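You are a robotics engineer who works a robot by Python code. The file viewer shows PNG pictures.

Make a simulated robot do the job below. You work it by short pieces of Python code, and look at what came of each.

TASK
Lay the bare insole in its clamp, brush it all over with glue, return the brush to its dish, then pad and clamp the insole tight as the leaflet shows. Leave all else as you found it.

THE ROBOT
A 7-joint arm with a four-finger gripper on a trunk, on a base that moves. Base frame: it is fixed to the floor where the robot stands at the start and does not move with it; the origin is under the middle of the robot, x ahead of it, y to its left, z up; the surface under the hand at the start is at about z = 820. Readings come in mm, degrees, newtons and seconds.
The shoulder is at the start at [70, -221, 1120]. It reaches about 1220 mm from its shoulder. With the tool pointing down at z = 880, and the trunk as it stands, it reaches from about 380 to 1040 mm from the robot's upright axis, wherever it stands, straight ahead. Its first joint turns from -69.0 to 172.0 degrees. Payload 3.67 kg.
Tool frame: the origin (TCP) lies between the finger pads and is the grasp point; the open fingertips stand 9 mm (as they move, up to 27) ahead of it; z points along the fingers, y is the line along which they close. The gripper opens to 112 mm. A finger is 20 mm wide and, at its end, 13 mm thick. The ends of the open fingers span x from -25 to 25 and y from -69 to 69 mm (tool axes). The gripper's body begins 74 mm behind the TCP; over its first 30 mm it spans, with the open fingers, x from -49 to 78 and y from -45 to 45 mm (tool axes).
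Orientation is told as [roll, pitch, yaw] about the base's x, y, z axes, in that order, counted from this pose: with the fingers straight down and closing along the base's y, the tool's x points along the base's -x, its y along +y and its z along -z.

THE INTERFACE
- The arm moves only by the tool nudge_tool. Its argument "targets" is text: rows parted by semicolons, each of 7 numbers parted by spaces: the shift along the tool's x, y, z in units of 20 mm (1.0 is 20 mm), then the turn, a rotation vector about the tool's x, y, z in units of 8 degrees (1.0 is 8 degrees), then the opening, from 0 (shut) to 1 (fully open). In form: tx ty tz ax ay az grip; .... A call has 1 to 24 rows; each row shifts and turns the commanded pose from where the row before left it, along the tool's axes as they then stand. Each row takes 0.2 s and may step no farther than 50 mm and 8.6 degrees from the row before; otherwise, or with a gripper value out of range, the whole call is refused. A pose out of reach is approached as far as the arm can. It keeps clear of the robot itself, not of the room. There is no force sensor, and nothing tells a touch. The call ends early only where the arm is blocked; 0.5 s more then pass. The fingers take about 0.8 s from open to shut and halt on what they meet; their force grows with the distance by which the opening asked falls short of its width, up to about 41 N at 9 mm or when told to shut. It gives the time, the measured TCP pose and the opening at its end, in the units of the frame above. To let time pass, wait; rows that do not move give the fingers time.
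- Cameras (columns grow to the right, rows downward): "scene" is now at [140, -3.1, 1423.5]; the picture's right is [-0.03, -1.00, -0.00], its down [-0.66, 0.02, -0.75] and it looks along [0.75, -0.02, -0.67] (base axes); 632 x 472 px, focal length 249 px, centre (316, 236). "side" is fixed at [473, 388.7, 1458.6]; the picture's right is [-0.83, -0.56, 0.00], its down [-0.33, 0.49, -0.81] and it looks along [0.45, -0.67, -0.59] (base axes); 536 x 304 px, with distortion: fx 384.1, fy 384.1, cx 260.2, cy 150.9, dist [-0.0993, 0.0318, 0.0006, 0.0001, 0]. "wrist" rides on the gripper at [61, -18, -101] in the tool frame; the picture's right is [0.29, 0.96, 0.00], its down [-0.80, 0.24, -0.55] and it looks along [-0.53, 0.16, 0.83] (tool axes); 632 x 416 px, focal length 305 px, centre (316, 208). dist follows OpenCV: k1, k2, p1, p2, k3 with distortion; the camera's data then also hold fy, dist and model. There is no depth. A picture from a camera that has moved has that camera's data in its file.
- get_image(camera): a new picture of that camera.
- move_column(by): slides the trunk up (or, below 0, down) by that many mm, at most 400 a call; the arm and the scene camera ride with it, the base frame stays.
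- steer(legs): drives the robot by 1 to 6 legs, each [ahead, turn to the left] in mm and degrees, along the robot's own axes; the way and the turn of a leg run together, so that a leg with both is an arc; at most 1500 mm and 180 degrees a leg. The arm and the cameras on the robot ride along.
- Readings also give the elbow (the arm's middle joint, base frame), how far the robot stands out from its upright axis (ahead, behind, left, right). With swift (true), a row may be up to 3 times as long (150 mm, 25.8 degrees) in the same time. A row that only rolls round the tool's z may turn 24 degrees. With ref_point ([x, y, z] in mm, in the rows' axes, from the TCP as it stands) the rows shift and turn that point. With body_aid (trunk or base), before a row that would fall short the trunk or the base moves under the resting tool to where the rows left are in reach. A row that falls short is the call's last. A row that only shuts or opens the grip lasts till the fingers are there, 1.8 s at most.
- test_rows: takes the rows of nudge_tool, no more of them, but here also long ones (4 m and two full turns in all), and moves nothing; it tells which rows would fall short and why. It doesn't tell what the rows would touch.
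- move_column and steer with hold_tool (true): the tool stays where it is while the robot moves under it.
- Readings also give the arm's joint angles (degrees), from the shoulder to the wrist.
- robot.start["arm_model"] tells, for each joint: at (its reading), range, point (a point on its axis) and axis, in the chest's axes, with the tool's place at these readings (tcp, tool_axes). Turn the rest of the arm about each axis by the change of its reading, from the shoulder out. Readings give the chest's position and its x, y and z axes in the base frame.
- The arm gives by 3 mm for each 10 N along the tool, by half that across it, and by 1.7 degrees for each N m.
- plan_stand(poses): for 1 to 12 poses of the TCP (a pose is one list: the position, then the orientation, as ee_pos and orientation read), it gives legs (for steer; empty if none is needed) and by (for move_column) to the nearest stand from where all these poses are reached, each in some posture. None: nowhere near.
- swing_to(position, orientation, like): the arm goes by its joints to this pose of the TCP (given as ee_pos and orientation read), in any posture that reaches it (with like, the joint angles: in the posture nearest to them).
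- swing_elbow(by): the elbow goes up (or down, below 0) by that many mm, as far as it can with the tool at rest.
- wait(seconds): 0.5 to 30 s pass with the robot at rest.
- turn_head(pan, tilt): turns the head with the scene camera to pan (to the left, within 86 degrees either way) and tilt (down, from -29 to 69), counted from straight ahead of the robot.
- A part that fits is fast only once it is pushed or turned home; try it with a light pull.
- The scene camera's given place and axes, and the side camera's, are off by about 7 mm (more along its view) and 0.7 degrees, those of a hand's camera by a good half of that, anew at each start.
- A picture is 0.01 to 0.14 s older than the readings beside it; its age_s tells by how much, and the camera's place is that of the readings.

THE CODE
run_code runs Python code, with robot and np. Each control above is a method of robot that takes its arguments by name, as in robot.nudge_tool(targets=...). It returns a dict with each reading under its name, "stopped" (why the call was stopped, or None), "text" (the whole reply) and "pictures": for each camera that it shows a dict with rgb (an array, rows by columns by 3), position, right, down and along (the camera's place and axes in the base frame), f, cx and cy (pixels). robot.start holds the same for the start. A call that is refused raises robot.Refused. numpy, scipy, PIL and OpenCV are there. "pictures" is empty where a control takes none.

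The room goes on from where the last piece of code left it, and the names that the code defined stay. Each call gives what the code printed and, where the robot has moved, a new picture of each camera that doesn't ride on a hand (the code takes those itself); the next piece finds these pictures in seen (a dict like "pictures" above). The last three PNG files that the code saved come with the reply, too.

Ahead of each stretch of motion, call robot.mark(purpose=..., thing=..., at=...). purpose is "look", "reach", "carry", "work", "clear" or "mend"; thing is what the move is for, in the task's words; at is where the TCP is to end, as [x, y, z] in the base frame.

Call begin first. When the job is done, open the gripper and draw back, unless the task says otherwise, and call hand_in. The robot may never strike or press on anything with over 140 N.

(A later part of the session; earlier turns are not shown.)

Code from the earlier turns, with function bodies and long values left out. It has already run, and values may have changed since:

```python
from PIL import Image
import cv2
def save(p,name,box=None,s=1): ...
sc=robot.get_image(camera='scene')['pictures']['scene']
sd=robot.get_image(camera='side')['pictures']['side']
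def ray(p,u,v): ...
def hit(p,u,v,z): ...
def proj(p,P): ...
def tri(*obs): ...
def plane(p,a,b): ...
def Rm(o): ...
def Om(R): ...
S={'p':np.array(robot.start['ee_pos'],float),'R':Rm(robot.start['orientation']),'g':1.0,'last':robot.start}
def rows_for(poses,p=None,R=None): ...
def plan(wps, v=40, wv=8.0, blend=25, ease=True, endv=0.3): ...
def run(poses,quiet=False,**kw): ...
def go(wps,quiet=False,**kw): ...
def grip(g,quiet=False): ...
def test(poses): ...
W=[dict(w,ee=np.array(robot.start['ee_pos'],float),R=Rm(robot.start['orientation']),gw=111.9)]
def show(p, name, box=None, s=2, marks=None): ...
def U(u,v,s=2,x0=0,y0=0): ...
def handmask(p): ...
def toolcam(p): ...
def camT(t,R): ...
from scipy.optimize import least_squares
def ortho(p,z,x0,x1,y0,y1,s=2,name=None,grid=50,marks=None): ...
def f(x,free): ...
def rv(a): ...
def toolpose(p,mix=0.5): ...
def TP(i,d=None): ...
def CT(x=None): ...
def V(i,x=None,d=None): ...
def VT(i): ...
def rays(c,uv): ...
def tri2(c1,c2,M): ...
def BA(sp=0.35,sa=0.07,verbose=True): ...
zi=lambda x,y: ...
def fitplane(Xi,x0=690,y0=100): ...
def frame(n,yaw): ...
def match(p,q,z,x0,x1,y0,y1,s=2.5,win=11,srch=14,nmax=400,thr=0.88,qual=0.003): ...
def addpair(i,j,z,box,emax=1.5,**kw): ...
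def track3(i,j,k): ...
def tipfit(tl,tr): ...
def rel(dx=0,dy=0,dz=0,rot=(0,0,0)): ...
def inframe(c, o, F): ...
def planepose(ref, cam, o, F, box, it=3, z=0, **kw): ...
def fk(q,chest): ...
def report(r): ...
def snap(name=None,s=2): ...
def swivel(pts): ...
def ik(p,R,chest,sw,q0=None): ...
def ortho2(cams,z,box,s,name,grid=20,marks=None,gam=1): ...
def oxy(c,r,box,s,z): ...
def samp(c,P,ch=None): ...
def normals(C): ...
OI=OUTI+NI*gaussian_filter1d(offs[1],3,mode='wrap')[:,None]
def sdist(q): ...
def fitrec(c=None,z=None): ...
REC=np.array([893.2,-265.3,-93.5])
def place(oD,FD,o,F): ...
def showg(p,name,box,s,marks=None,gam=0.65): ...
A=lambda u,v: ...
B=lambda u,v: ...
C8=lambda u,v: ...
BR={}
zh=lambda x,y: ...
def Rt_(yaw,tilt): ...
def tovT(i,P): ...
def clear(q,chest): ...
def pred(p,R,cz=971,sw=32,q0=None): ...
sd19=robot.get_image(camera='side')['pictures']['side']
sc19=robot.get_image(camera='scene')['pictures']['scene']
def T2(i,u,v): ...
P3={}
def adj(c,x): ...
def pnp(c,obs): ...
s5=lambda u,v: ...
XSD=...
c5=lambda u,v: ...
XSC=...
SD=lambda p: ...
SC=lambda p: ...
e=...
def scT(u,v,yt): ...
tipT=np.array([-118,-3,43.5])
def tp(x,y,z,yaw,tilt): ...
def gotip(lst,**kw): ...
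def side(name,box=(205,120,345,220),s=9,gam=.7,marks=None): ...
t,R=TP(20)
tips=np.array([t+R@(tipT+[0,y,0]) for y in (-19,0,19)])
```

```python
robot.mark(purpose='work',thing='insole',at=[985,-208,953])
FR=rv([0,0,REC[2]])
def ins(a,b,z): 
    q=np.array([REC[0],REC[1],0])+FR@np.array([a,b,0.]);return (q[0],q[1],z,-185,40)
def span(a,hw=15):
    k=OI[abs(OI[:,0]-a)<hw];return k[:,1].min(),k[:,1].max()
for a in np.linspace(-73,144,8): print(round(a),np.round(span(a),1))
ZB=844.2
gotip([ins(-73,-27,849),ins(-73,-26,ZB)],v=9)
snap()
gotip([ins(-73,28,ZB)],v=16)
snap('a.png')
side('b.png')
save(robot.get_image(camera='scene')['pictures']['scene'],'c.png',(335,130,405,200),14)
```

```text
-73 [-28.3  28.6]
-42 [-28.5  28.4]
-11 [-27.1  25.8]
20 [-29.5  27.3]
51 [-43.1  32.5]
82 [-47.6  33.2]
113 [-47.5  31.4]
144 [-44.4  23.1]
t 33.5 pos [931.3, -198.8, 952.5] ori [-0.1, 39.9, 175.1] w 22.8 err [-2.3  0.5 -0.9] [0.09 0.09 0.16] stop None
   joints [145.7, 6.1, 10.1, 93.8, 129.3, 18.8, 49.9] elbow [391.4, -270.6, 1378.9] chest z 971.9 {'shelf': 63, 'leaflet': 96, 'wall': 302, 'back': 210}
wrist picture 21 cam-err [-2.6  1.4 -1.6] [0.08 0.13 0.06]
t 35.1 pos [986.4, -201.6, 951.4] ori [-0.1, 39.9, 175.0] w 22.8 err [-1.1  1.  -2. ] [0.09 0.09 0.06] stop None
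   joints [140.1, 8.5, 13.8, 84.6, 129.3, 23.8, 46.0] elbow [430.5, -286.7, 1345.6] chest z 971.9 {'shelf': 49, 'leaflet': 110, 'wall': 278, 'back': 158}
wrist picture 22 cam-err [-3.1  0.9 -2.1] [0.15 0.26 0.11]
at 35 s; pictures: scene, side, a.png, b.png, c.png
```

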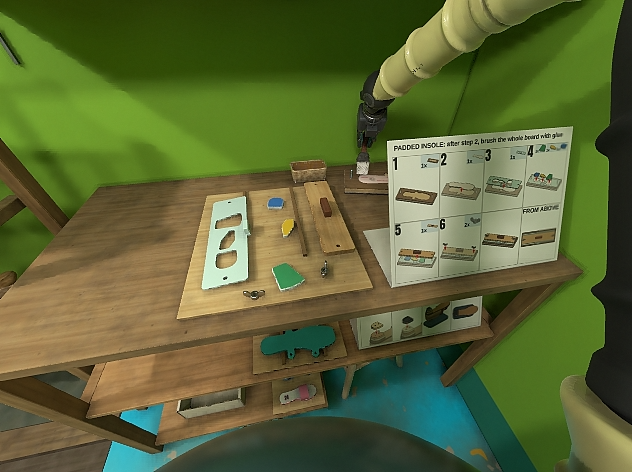

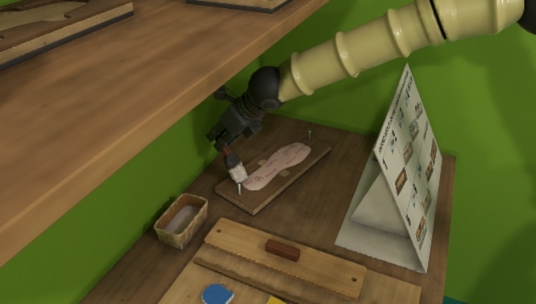

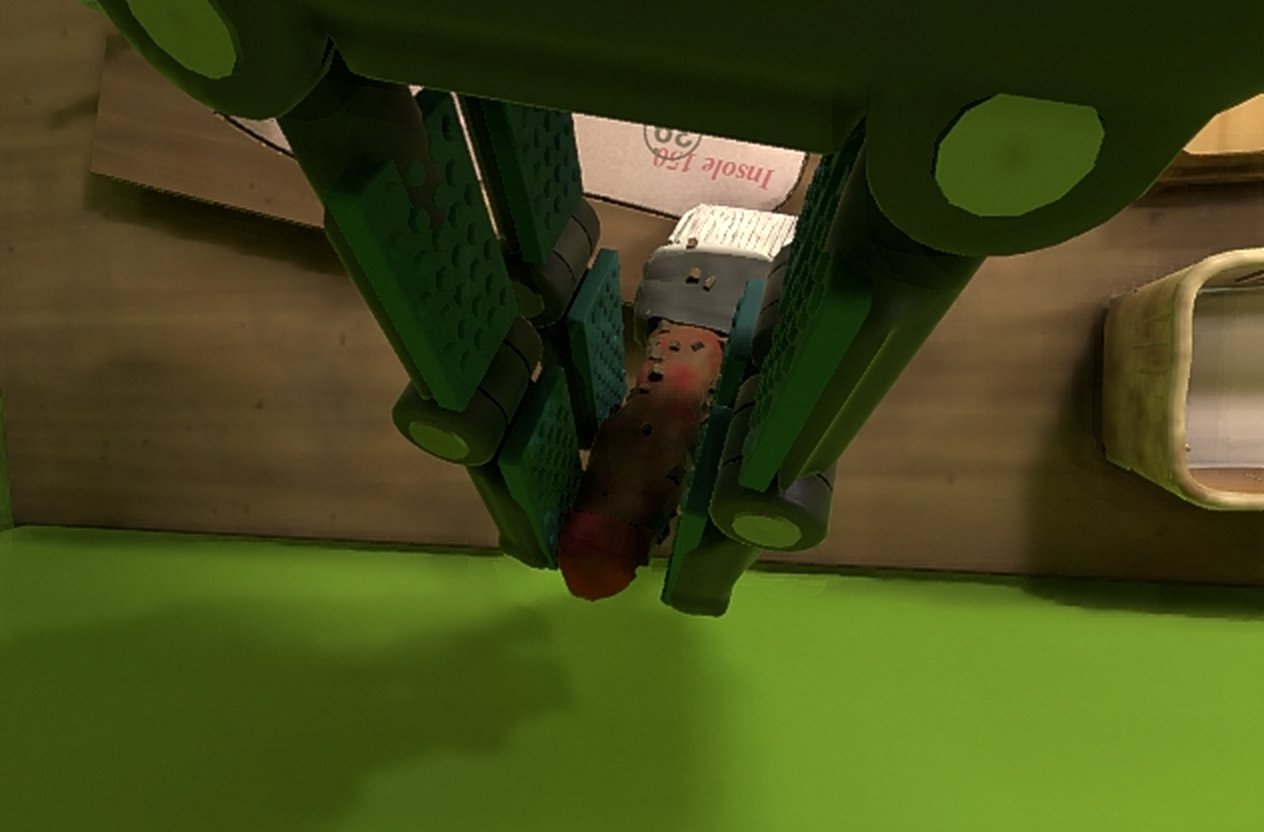

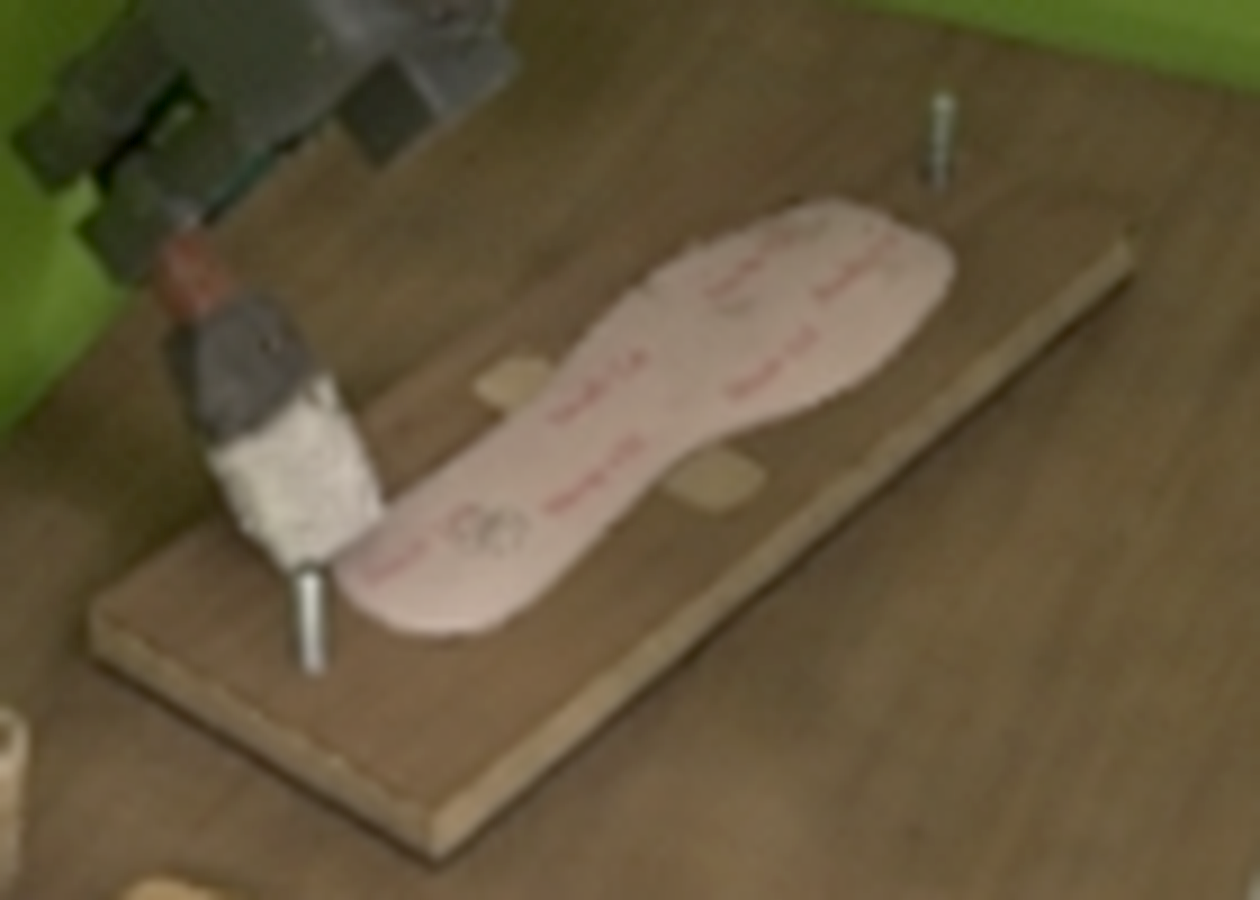

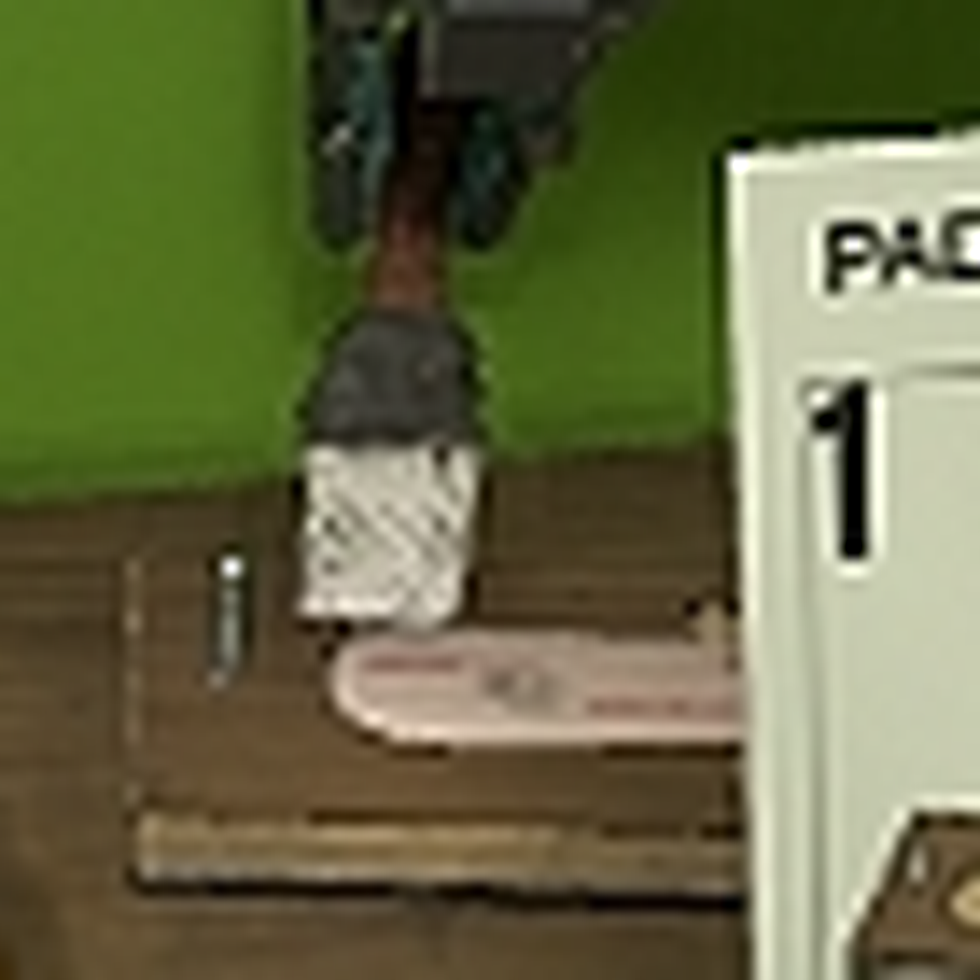

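```python
sc22=robot.get_image(camera='scene')['pictures']['scene'];sd22=robot.get_image(camera='side')['pictures']['side']
INS3=np.array([REC[0],REC[1],843])+OI@FR.T
t,R=TP(22);tips=np.array([t+R@(tipT+[0,y,0]) for y in (-17,0,17)]);print(tips)
def ov(p,c,name,box,s,marks):
    save(p,name,box,s);im=np.array(Image.open(name))
    for u,v in proj(c,marks): cv2.circle(im,(int((u-box[0])*s),int((v-box[1])*s)),2,(0,0,255),-1)
    Image.fromarray(im).save(name)
ov(sc22,SC(sc22),'a.png',(345,155,390,195),24,np.r_[INS3[::6],tips,[P3['studtop'],P3['studbase']]])
ov(sd22,SD(sd22),'b.png',(222,155,272,200),22,np.r_[INS3[::6],tips,[P3['studtop'],P3['studbase']]])
showg(W[22],'c.png',(280,50,420,140),9,marks=proj(V(22),np.r_[INS3[::2],tips]),gam=1.3)
```

```text
[[ 924.61694258 -176.12741528  842.37732634]
 [ 923.16130919 -193.06495273  842.34639939]
 [ 921.7056758  -210.00249018  842.31547244]]
at 35 s; pictures: a.png, b.png, c.png
```

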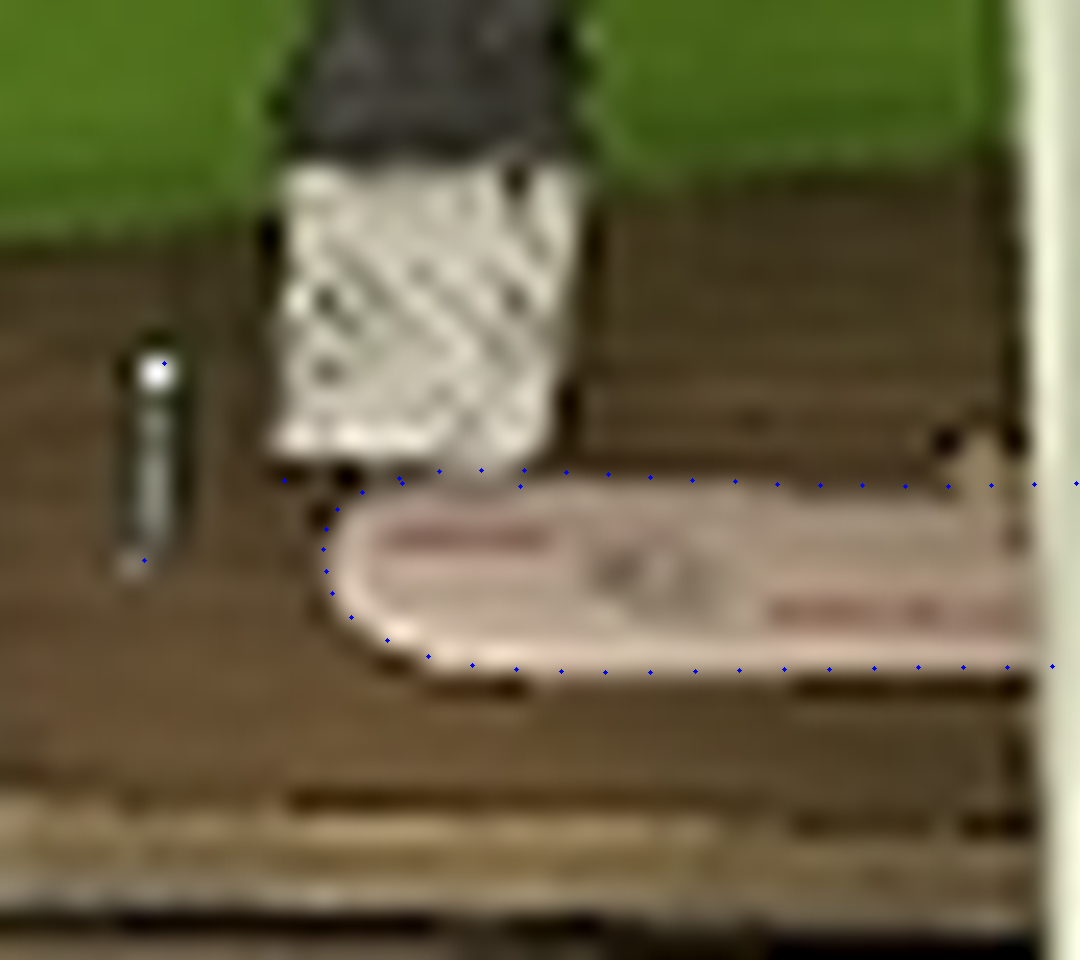

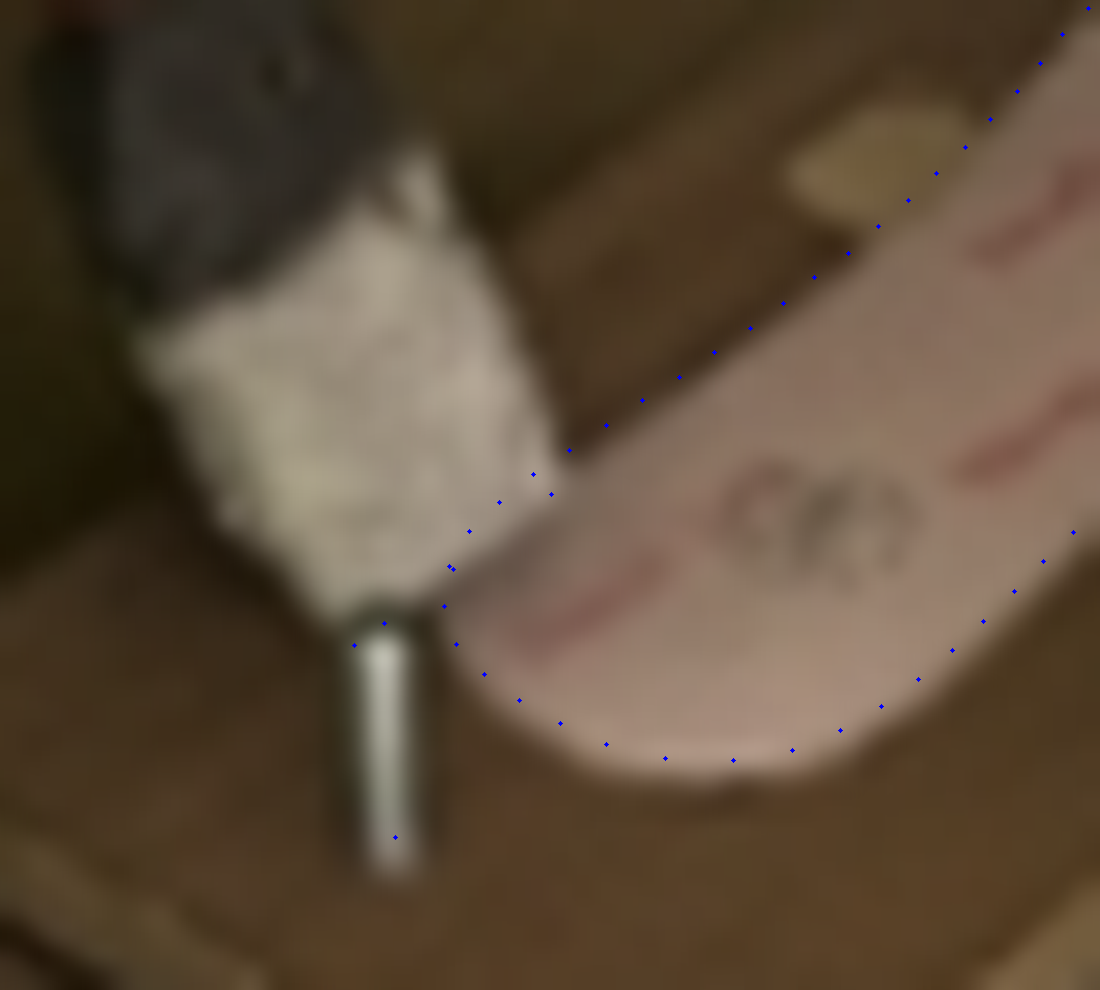

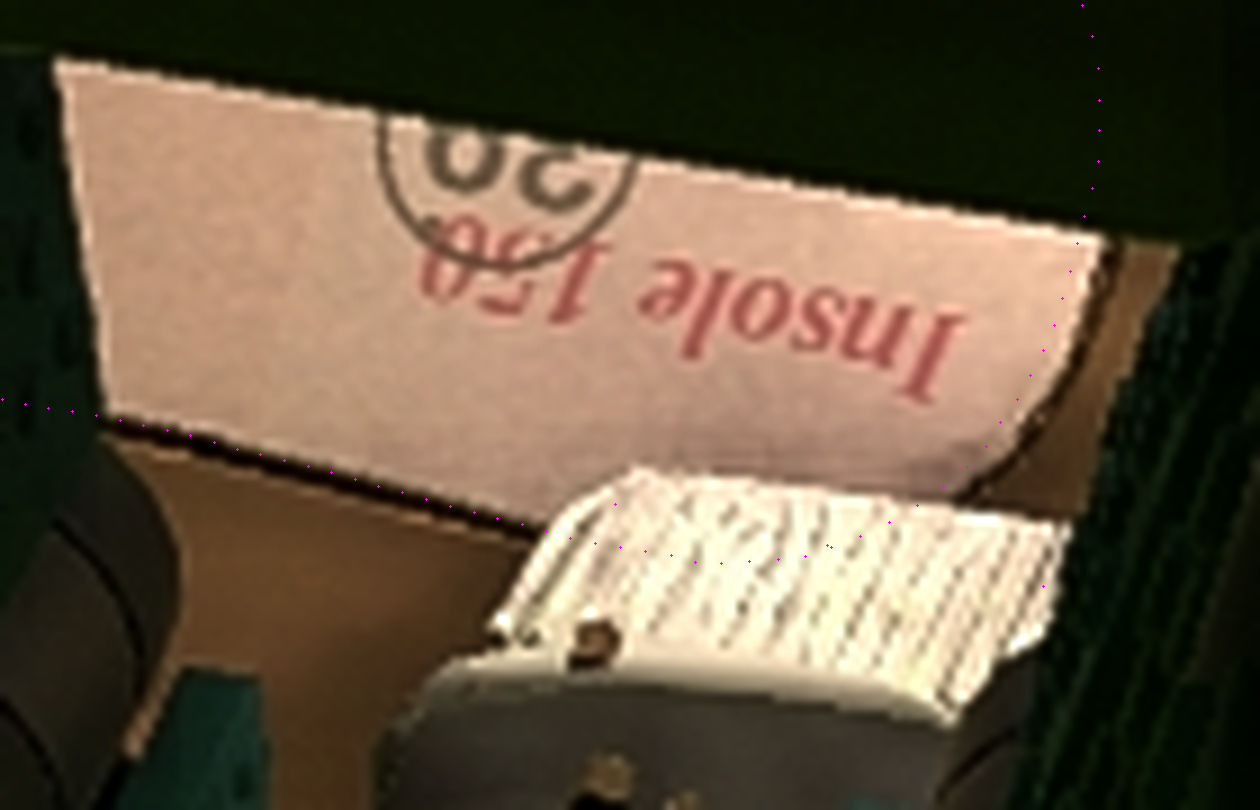

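```python
ZB=839.7
gotip([ins(-72,22,ZB)],v=6)
snap()
gotip([ins(-72,-10,ZB)],v=14)
snap()
for i,n in((23,'a.png'),(24,'b.png')): showg(W[i],n,(270,50,430,180),7,gam=1.2)
side('c.png')
```

```text
t 35.7 pos [980.9, -202.0, 951.8] ori [-0.1, 39.9, 175.1] w 22.8 err [-0.6  1.2  2.9] [0.09 0.09 0.16] stop None
   joints [140.5, 8.4, 13.5, 85.4, 129.1, 23.3, 46.4] elbow [425.8, -291.5, 1347.5] chest z 972.0 {'shelf': 51, 'leaflet': 109, 'wall': 279, 'back': 162}
wrist picture 23 cam-err [-0.8  0.7  3.1] [0.08 0.2  0.06]
t 36.8 pos [948.8, -202.2, 949.1] ori [0.0, 39.6, 175.2] w 22.8 err [-0.7 -0.9  0.2] [0.03 0.4  0.2 ] stop None
   joints [143.8, 6.8, 11.0, 90.9, 130.0, 20.4, 48.0] elbow [404.3, -276.6, 1366.6] chest z 970.3 {'shelf': 60, 'leaflet': 99, 'wall': 294, 'back': 193}
wrist picture 24 cam-err [-1.2  0.5  0.1] [-0.15  0.55  0.1 ]
at 37 s; pictures: scene, side, a.png, b.png, c.png
```

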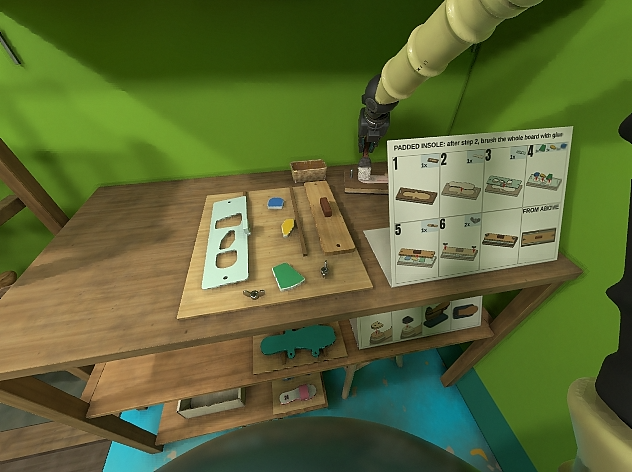

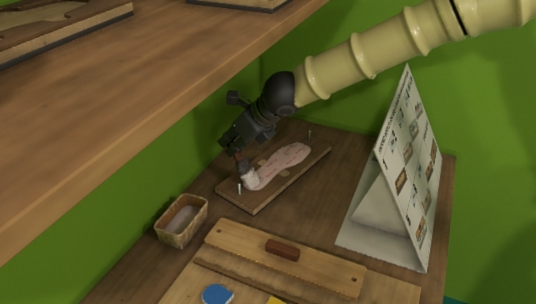

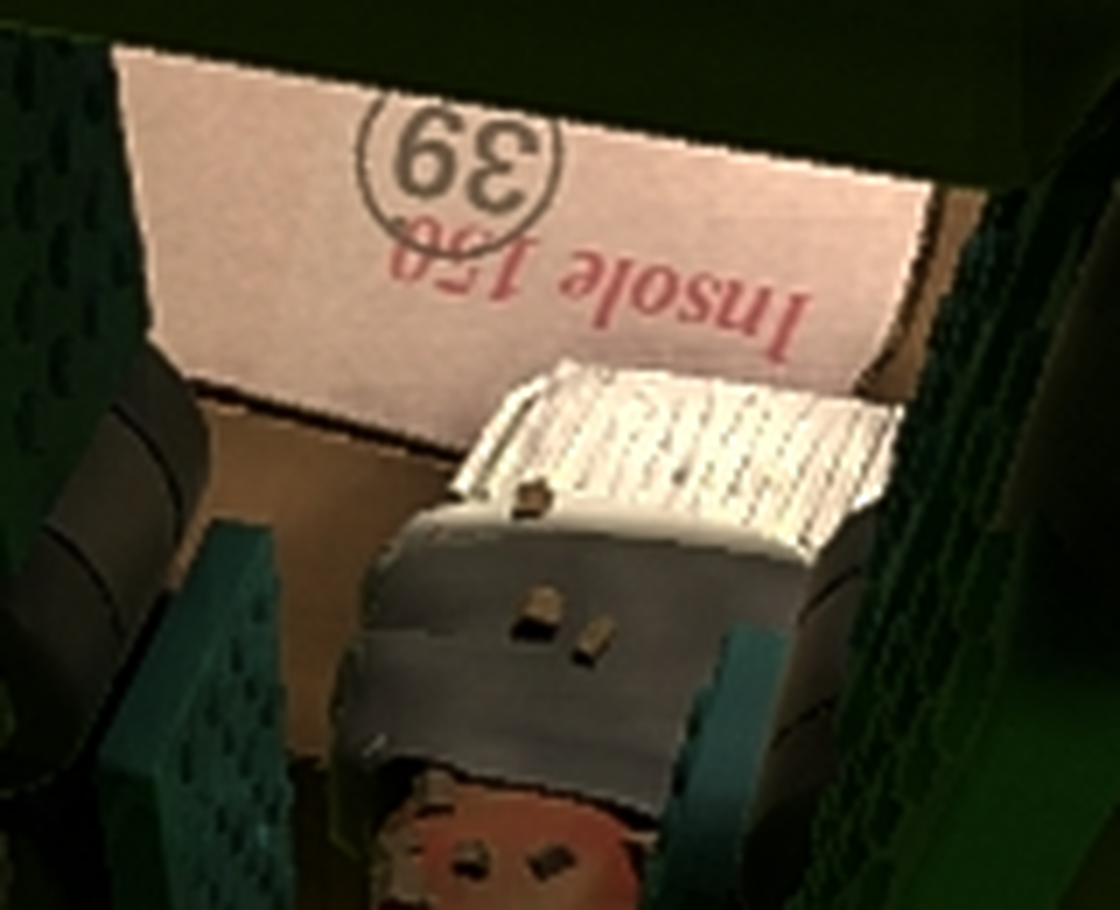

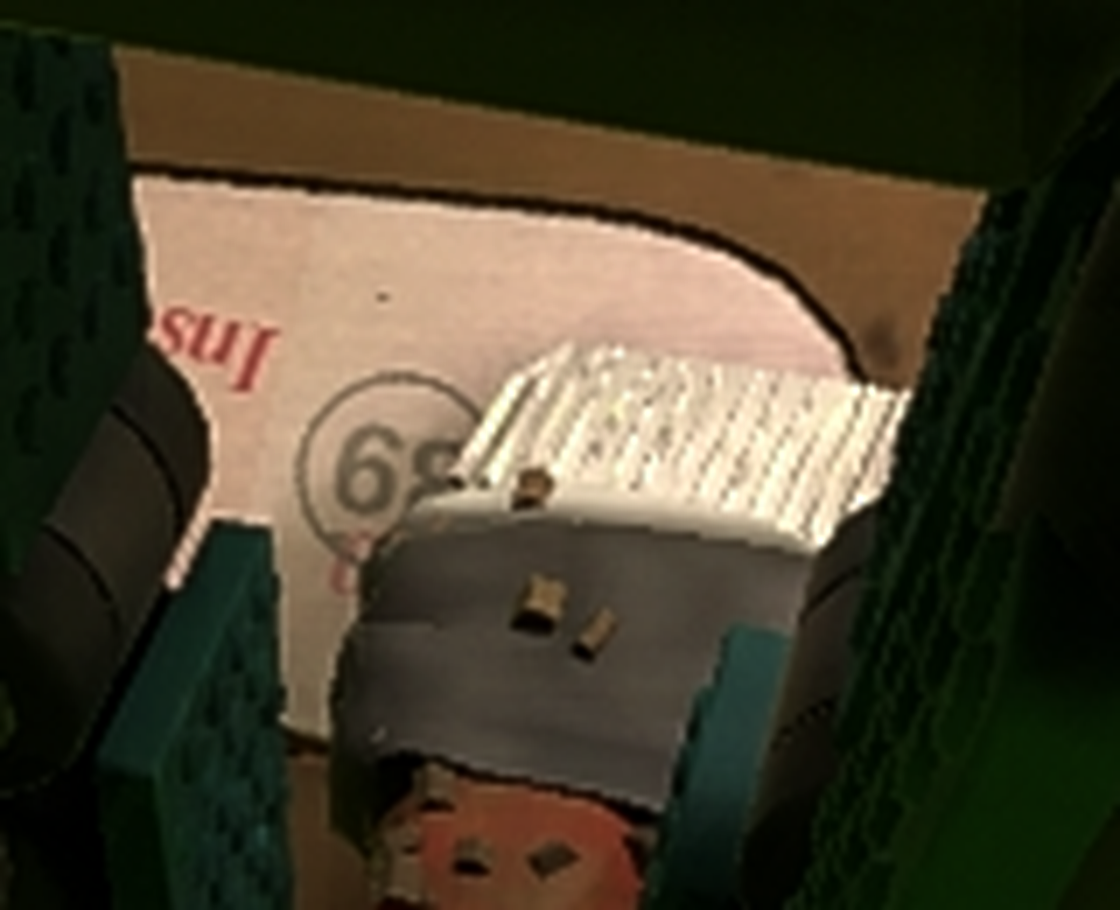

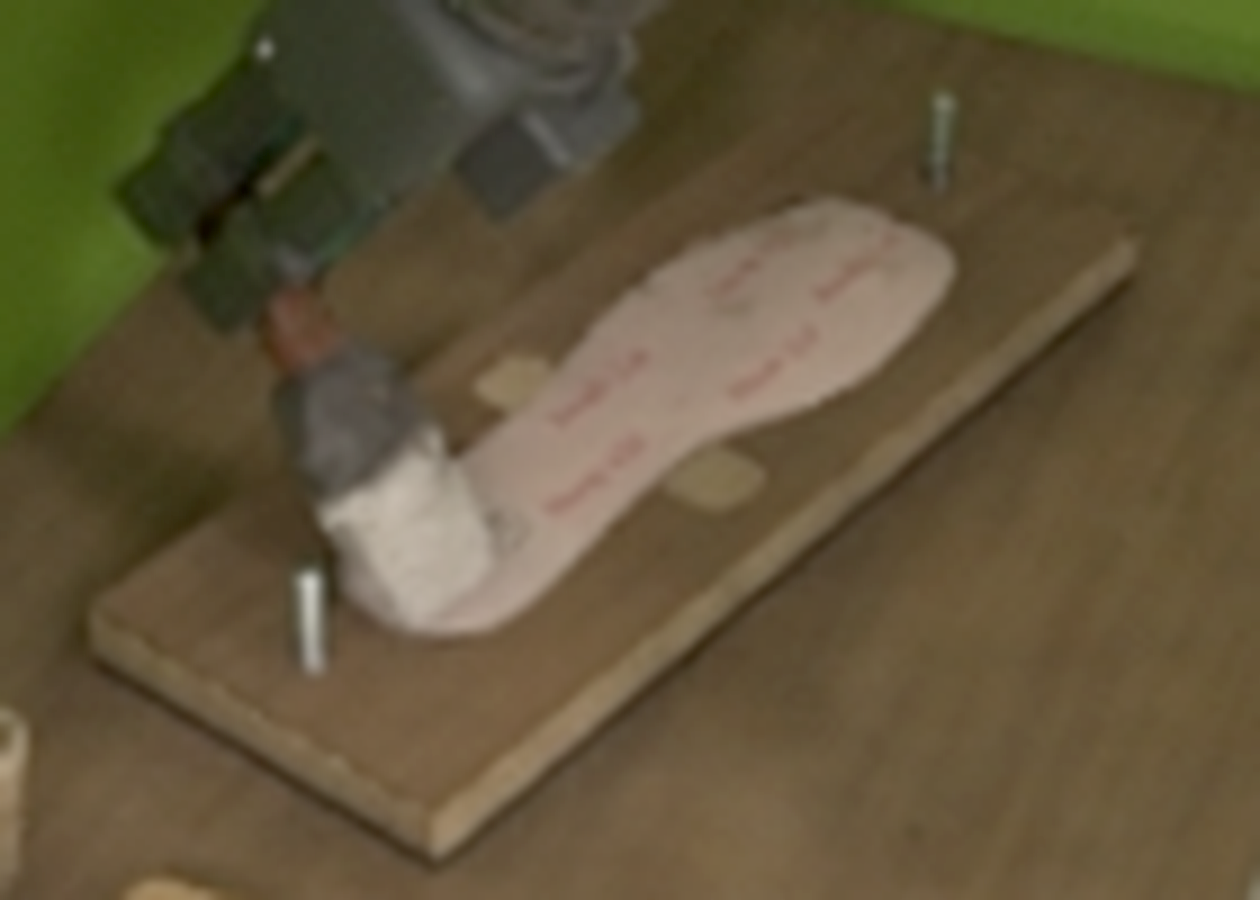

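```python
oR=np.array([REC[0],REC[1],843.2])
def insview(ids,name,box=(-100,170,-60,50),s=5,gain=None):
    ims=[ortho(inframe(V(i) if isinstance(i,int) else i,oR,FR),0,*box,s,grid=20) for i in ids]
    im=np.concatenate(ims,1);Image.fromarray(im).save(name);return im
im=insview([14,20,22,24],'a.png',(-100,10,-40,40),5)
f=im.astype(float)+1;r=(f[...,1]-f[...,2])/f[...,0]
Image.fromarray(np.clip((cv2.GaussianBlur(r,(0,0),2)-0.03)*1800,0,255).astype(np.uint8)).save('b.png')
```

```text
at 37 s; pictures: a.png, b.png
```

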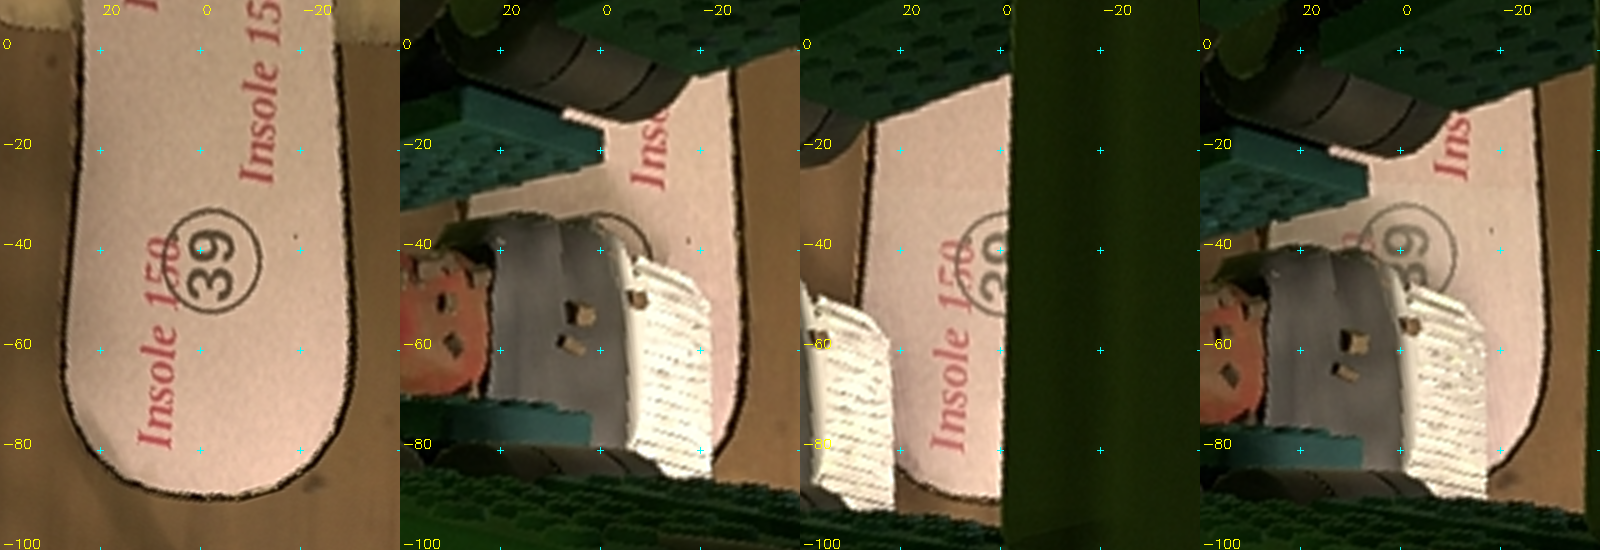

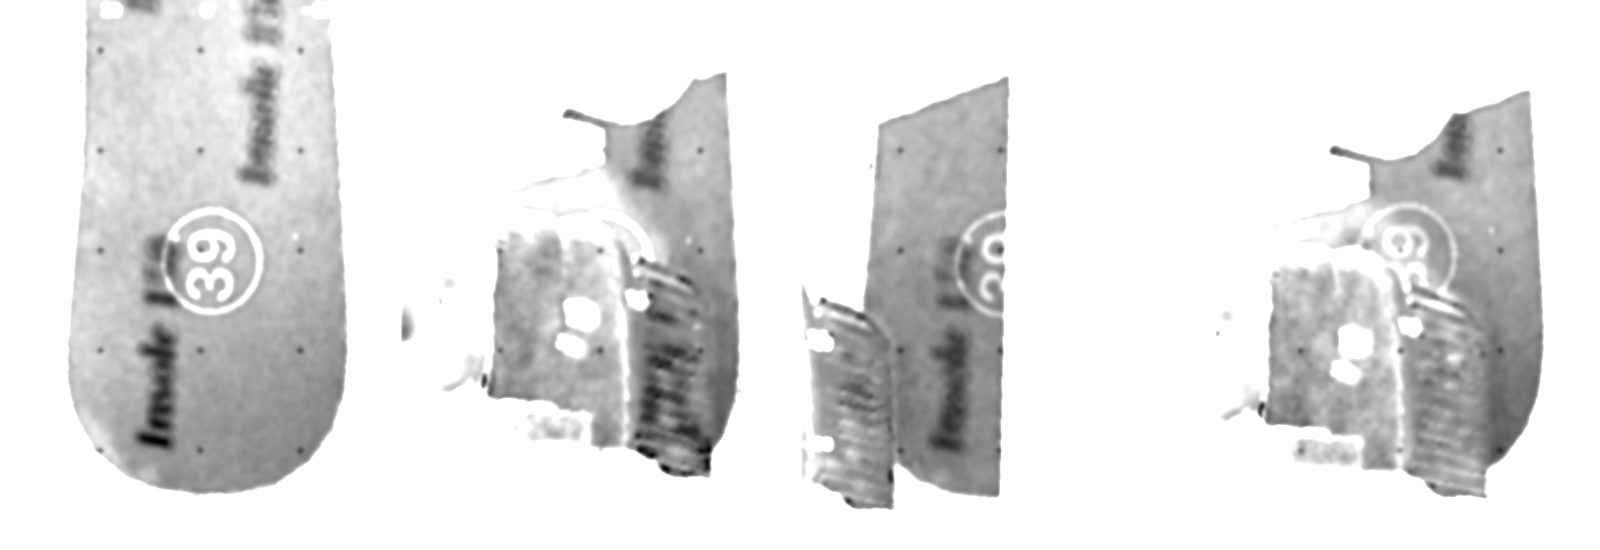

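```python
im=insview([14,20,21,22,23,24],'a.png',(-95,0,-35,35),3.8).astype(float)
g=im[...,1];ims=[]
w_=g.shape[1]//6
for k in range(6):
    q=cv2.GaussianBlur(g[:,k*w_:(k+1)*w_],(0,0),1.2);m=np.median(q[(q>130)&(q<215)]);ims.append(np.clip((q-m)*7+140,0,255))
Image.fromarray(np.concatenate(ims,1).astype(np.uint8)).save('b.png')
```

```text
at 37 s; pictures: a.png, b.png
```

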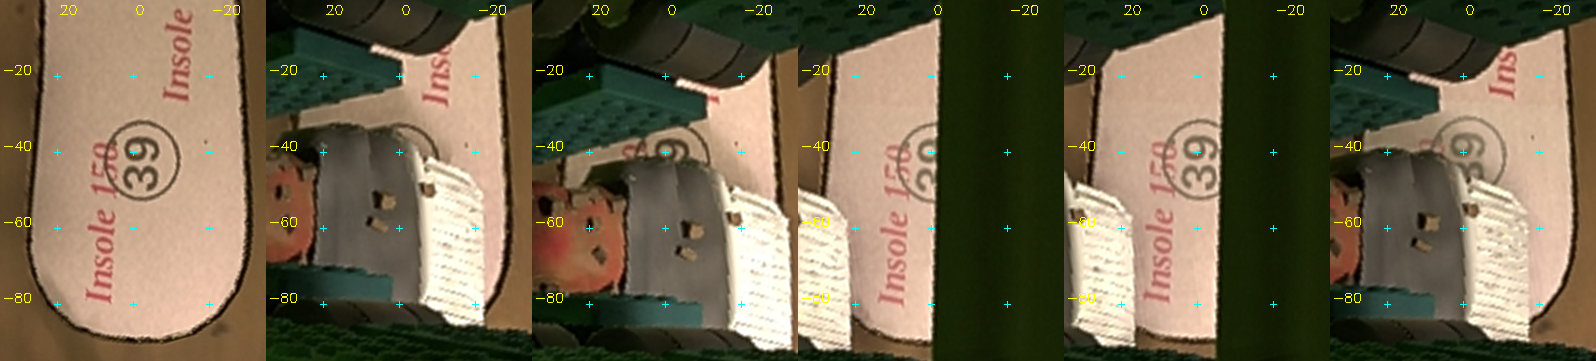

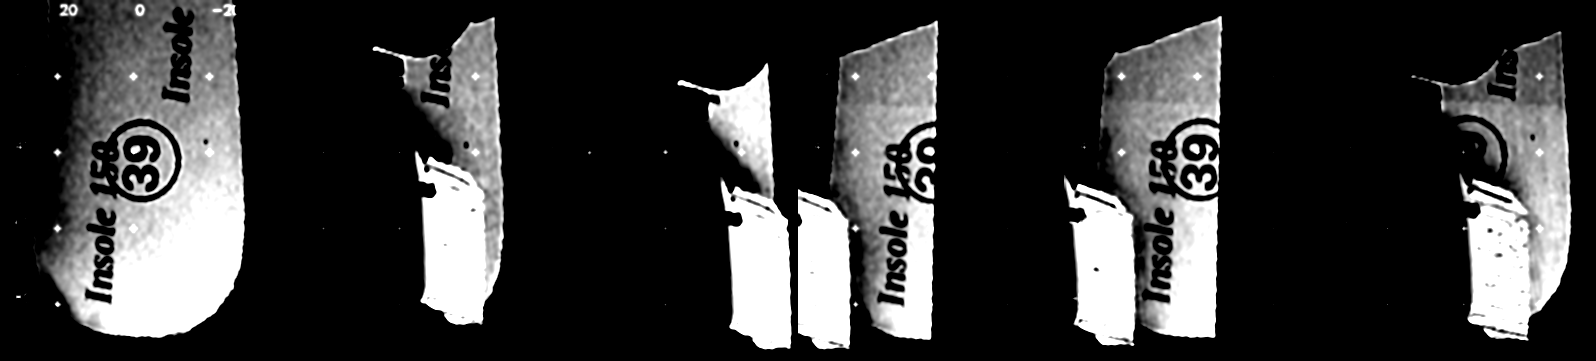

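```python
ZB=840.6
gotip([ins(-72,-25,ZB),ins(-42,-25,ZB),ins(-42,25,ZB),ins(-11,23,ZB),ins(-11,-24,ZB),ins(20,-27,ZB),ins(20,25,ZB)],v=20,blend=7)
snap('a.png')
def film(ids,name,box=(-95,165,-55,45),s=3.5,gain=7):
    im=insview(ids,'/tmp/x.png',box,s).astype(float);g=im[...,1];w_=g.shape[1]//len(ids);ims=[]
    for k in range(len(ids)):
        q=cv2.GaussianBlur(g[:,k*w_:(k+1)*w_],(0,0),1.2);c=im[:,k*w_:(k+1)*w_];m=np.median(q[(c[...,0]>c[...,1]+15)&(c[...,2]>100)&(q<215)]);ims+=[c,np.repeat(np.clip((q-m)*gain+130,0,255)[...,None],3,2)]
    Image.fromarray(np.concatenate(ims,1).astype(np.uint8)).save(name)
film([25],'b.png',s=4.5)
sdx=side('c.png')
```

```text
t 40.4 pos [978.6, -292.8, 949.6] ori [-0.1, 40.0, 175.0] w 22.8 err [-0.3  2.4 -0.2] [ 0.08 -0.01  0.06] stop None
   joints [141.0, 15.7, 11.7, 85.7, 128.8, 22.7, 39.4] elbow [414.9, -356.8, 1339.4] chest z 971.2 {'shelf': 66, 'leaflet': 96, 'wall': 212, 'back': 180}
wrist picture 25 cam-err [-0.7  3.2 -0.1] [0.17 0.19 0.08]
at 40 s; pictures: scene, side, x.png, b.png, c.png
```

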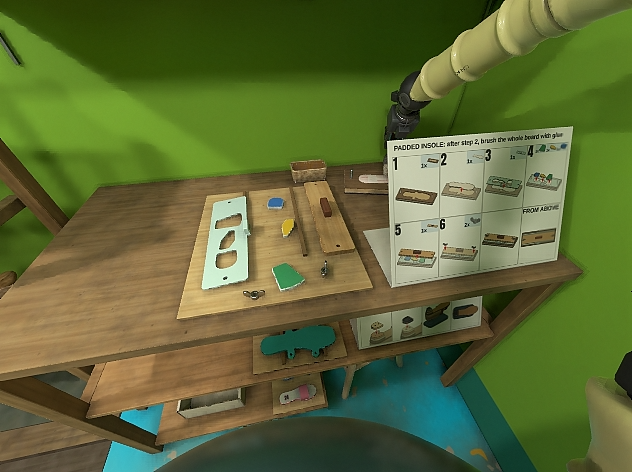

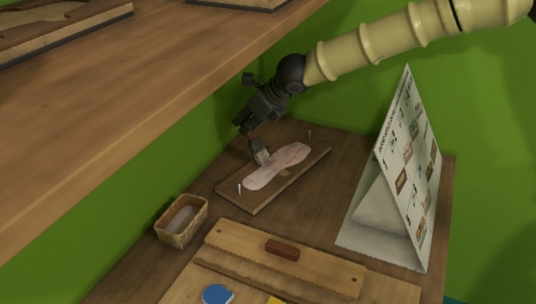

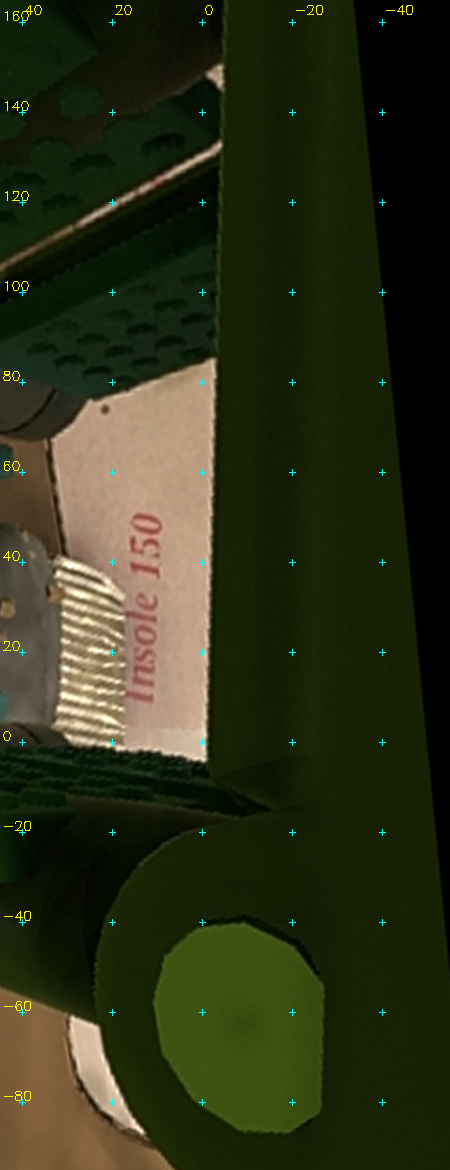

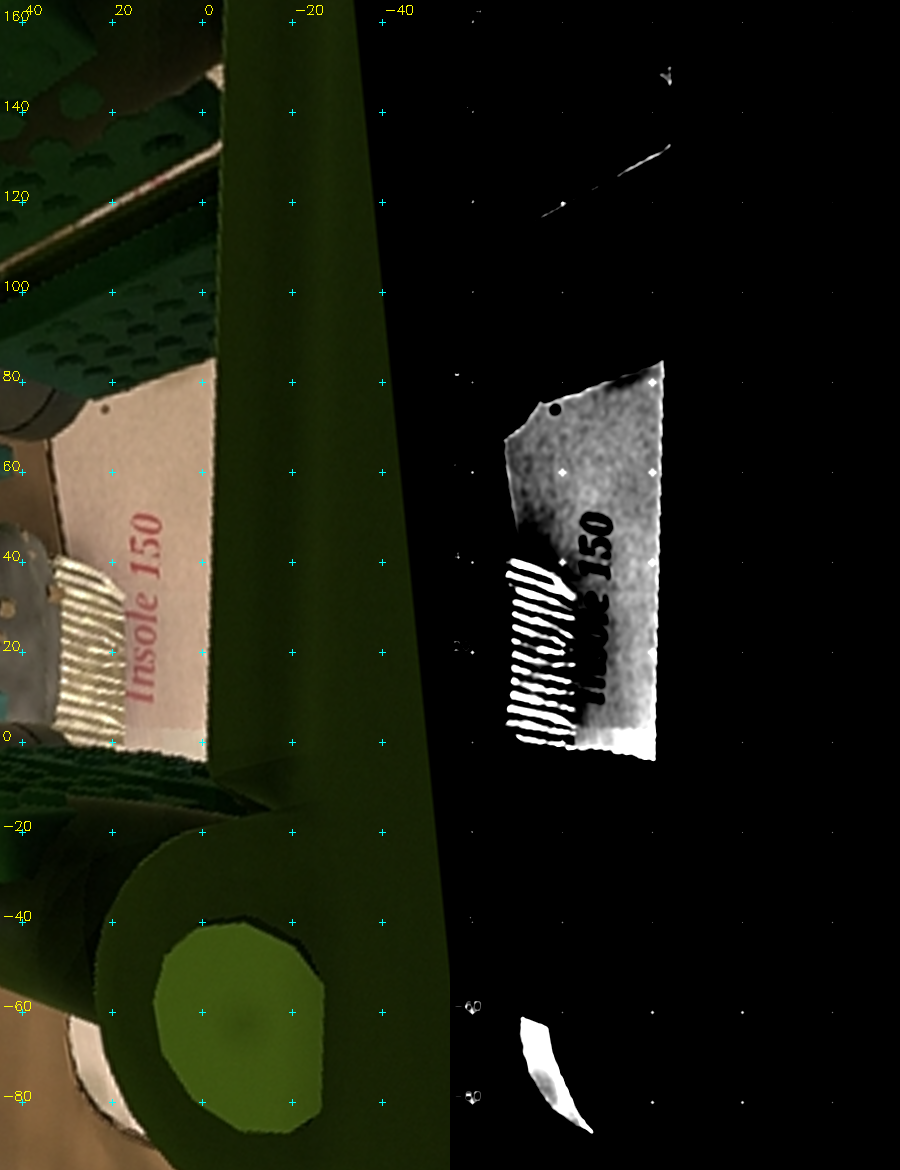

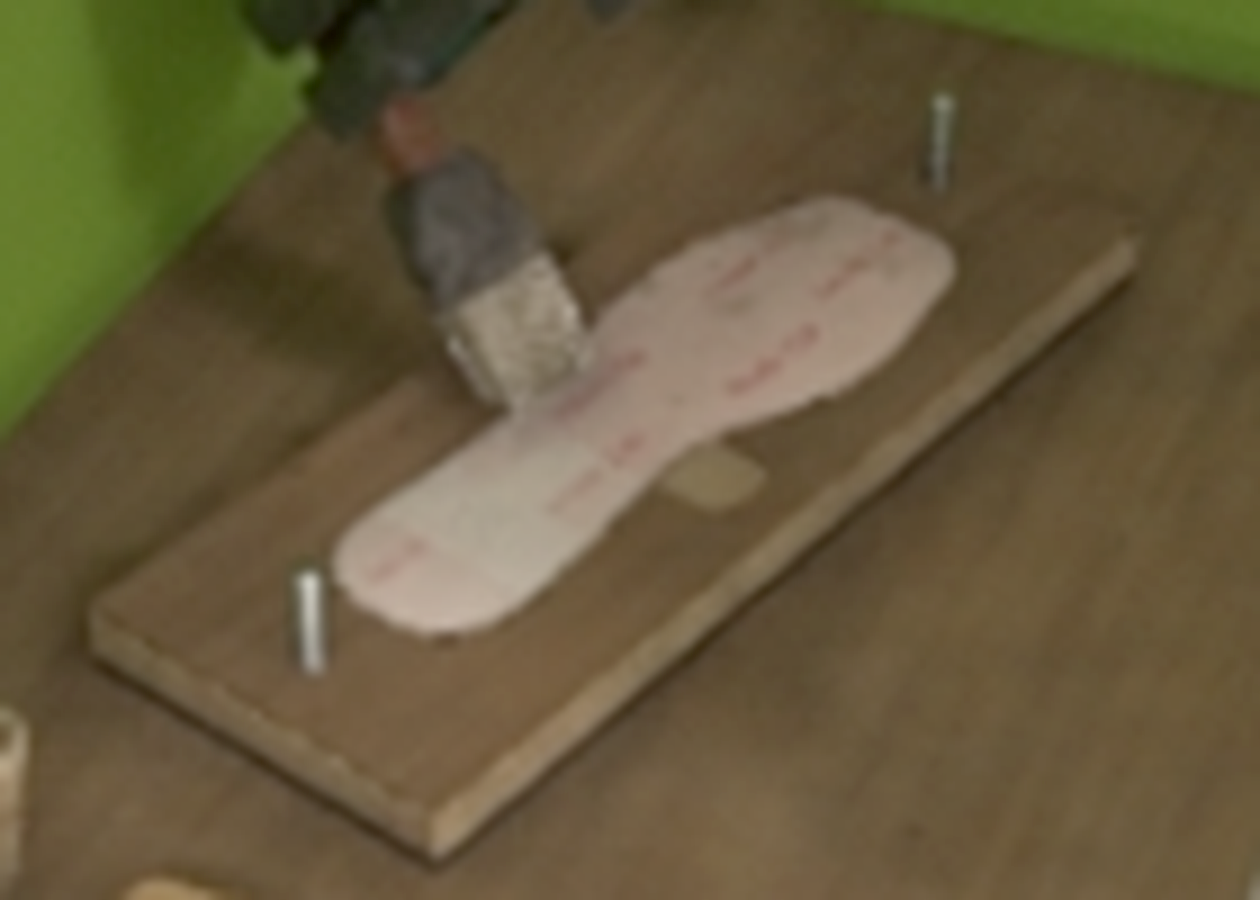

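```python
def sideavg(n=8):
    ps=[robot.get_image(camera='side')['pictures']['side'] for _ in range(n)];p=dict(ps[0]);p['rgb']=np.mean([q['rgb'] for q in ps],0);return p
def rawortho(c,box,s):
    x0,x1,y0,y1=box;xs=x1-np.arange(int((x1-x0)*s))/s;ys=y1-np.arange(int((y1-y0)*s))/s;X,Y=np.meshgrid(xs,ys,indexing='ij')
    uv=(proj(c,np.stack([X,Y,0*X],-1))-.5).astype(np.float32);return cv2.remap(np.asarray(c['rgb']).astype(np.float32),uv[...,0],uv[...,1],cv2.INTER_CUBIC)
def glue(cams,name,box=(-95,165,-55,45),s=3.5,lo=.74,hi=.98):
    ims=[]
    for c in cams:
        f=rawortho(inframe(c,oR,FR),box,s);r=cv2.GaussianBlur(f[...,1]/(f[...,0]+1),(0,0),2)
        h=cv2.applyColorMap(np.clip((r-lo)/(hi-lo)*255,0,255).astype(np.uint8),cv2.COLORMAP_TURBO)[...,::-1].copy()
        g=np.clip(f*(200/np.percentile(f[...,0],90)),0,255).astype(np.uint8)
        for a in np.linspace(-88,157.7,9): cv2.line(h,(0,int((box[1]-a)*s)),(25,int((box[1]-a)*s)),(255,255,255),1)
        ims+=[g,h]
    Image.fromarray(np.concatenate(ims,1)).save(name)
sd25=sideavg()
glue([SD(sd19),SD(sd25)],'a.png')
showg(W[25],'b.png',(270,50,430,180),6,gam=1.0)
```

```text
at 40 s; pictures: a.png, b.png
```

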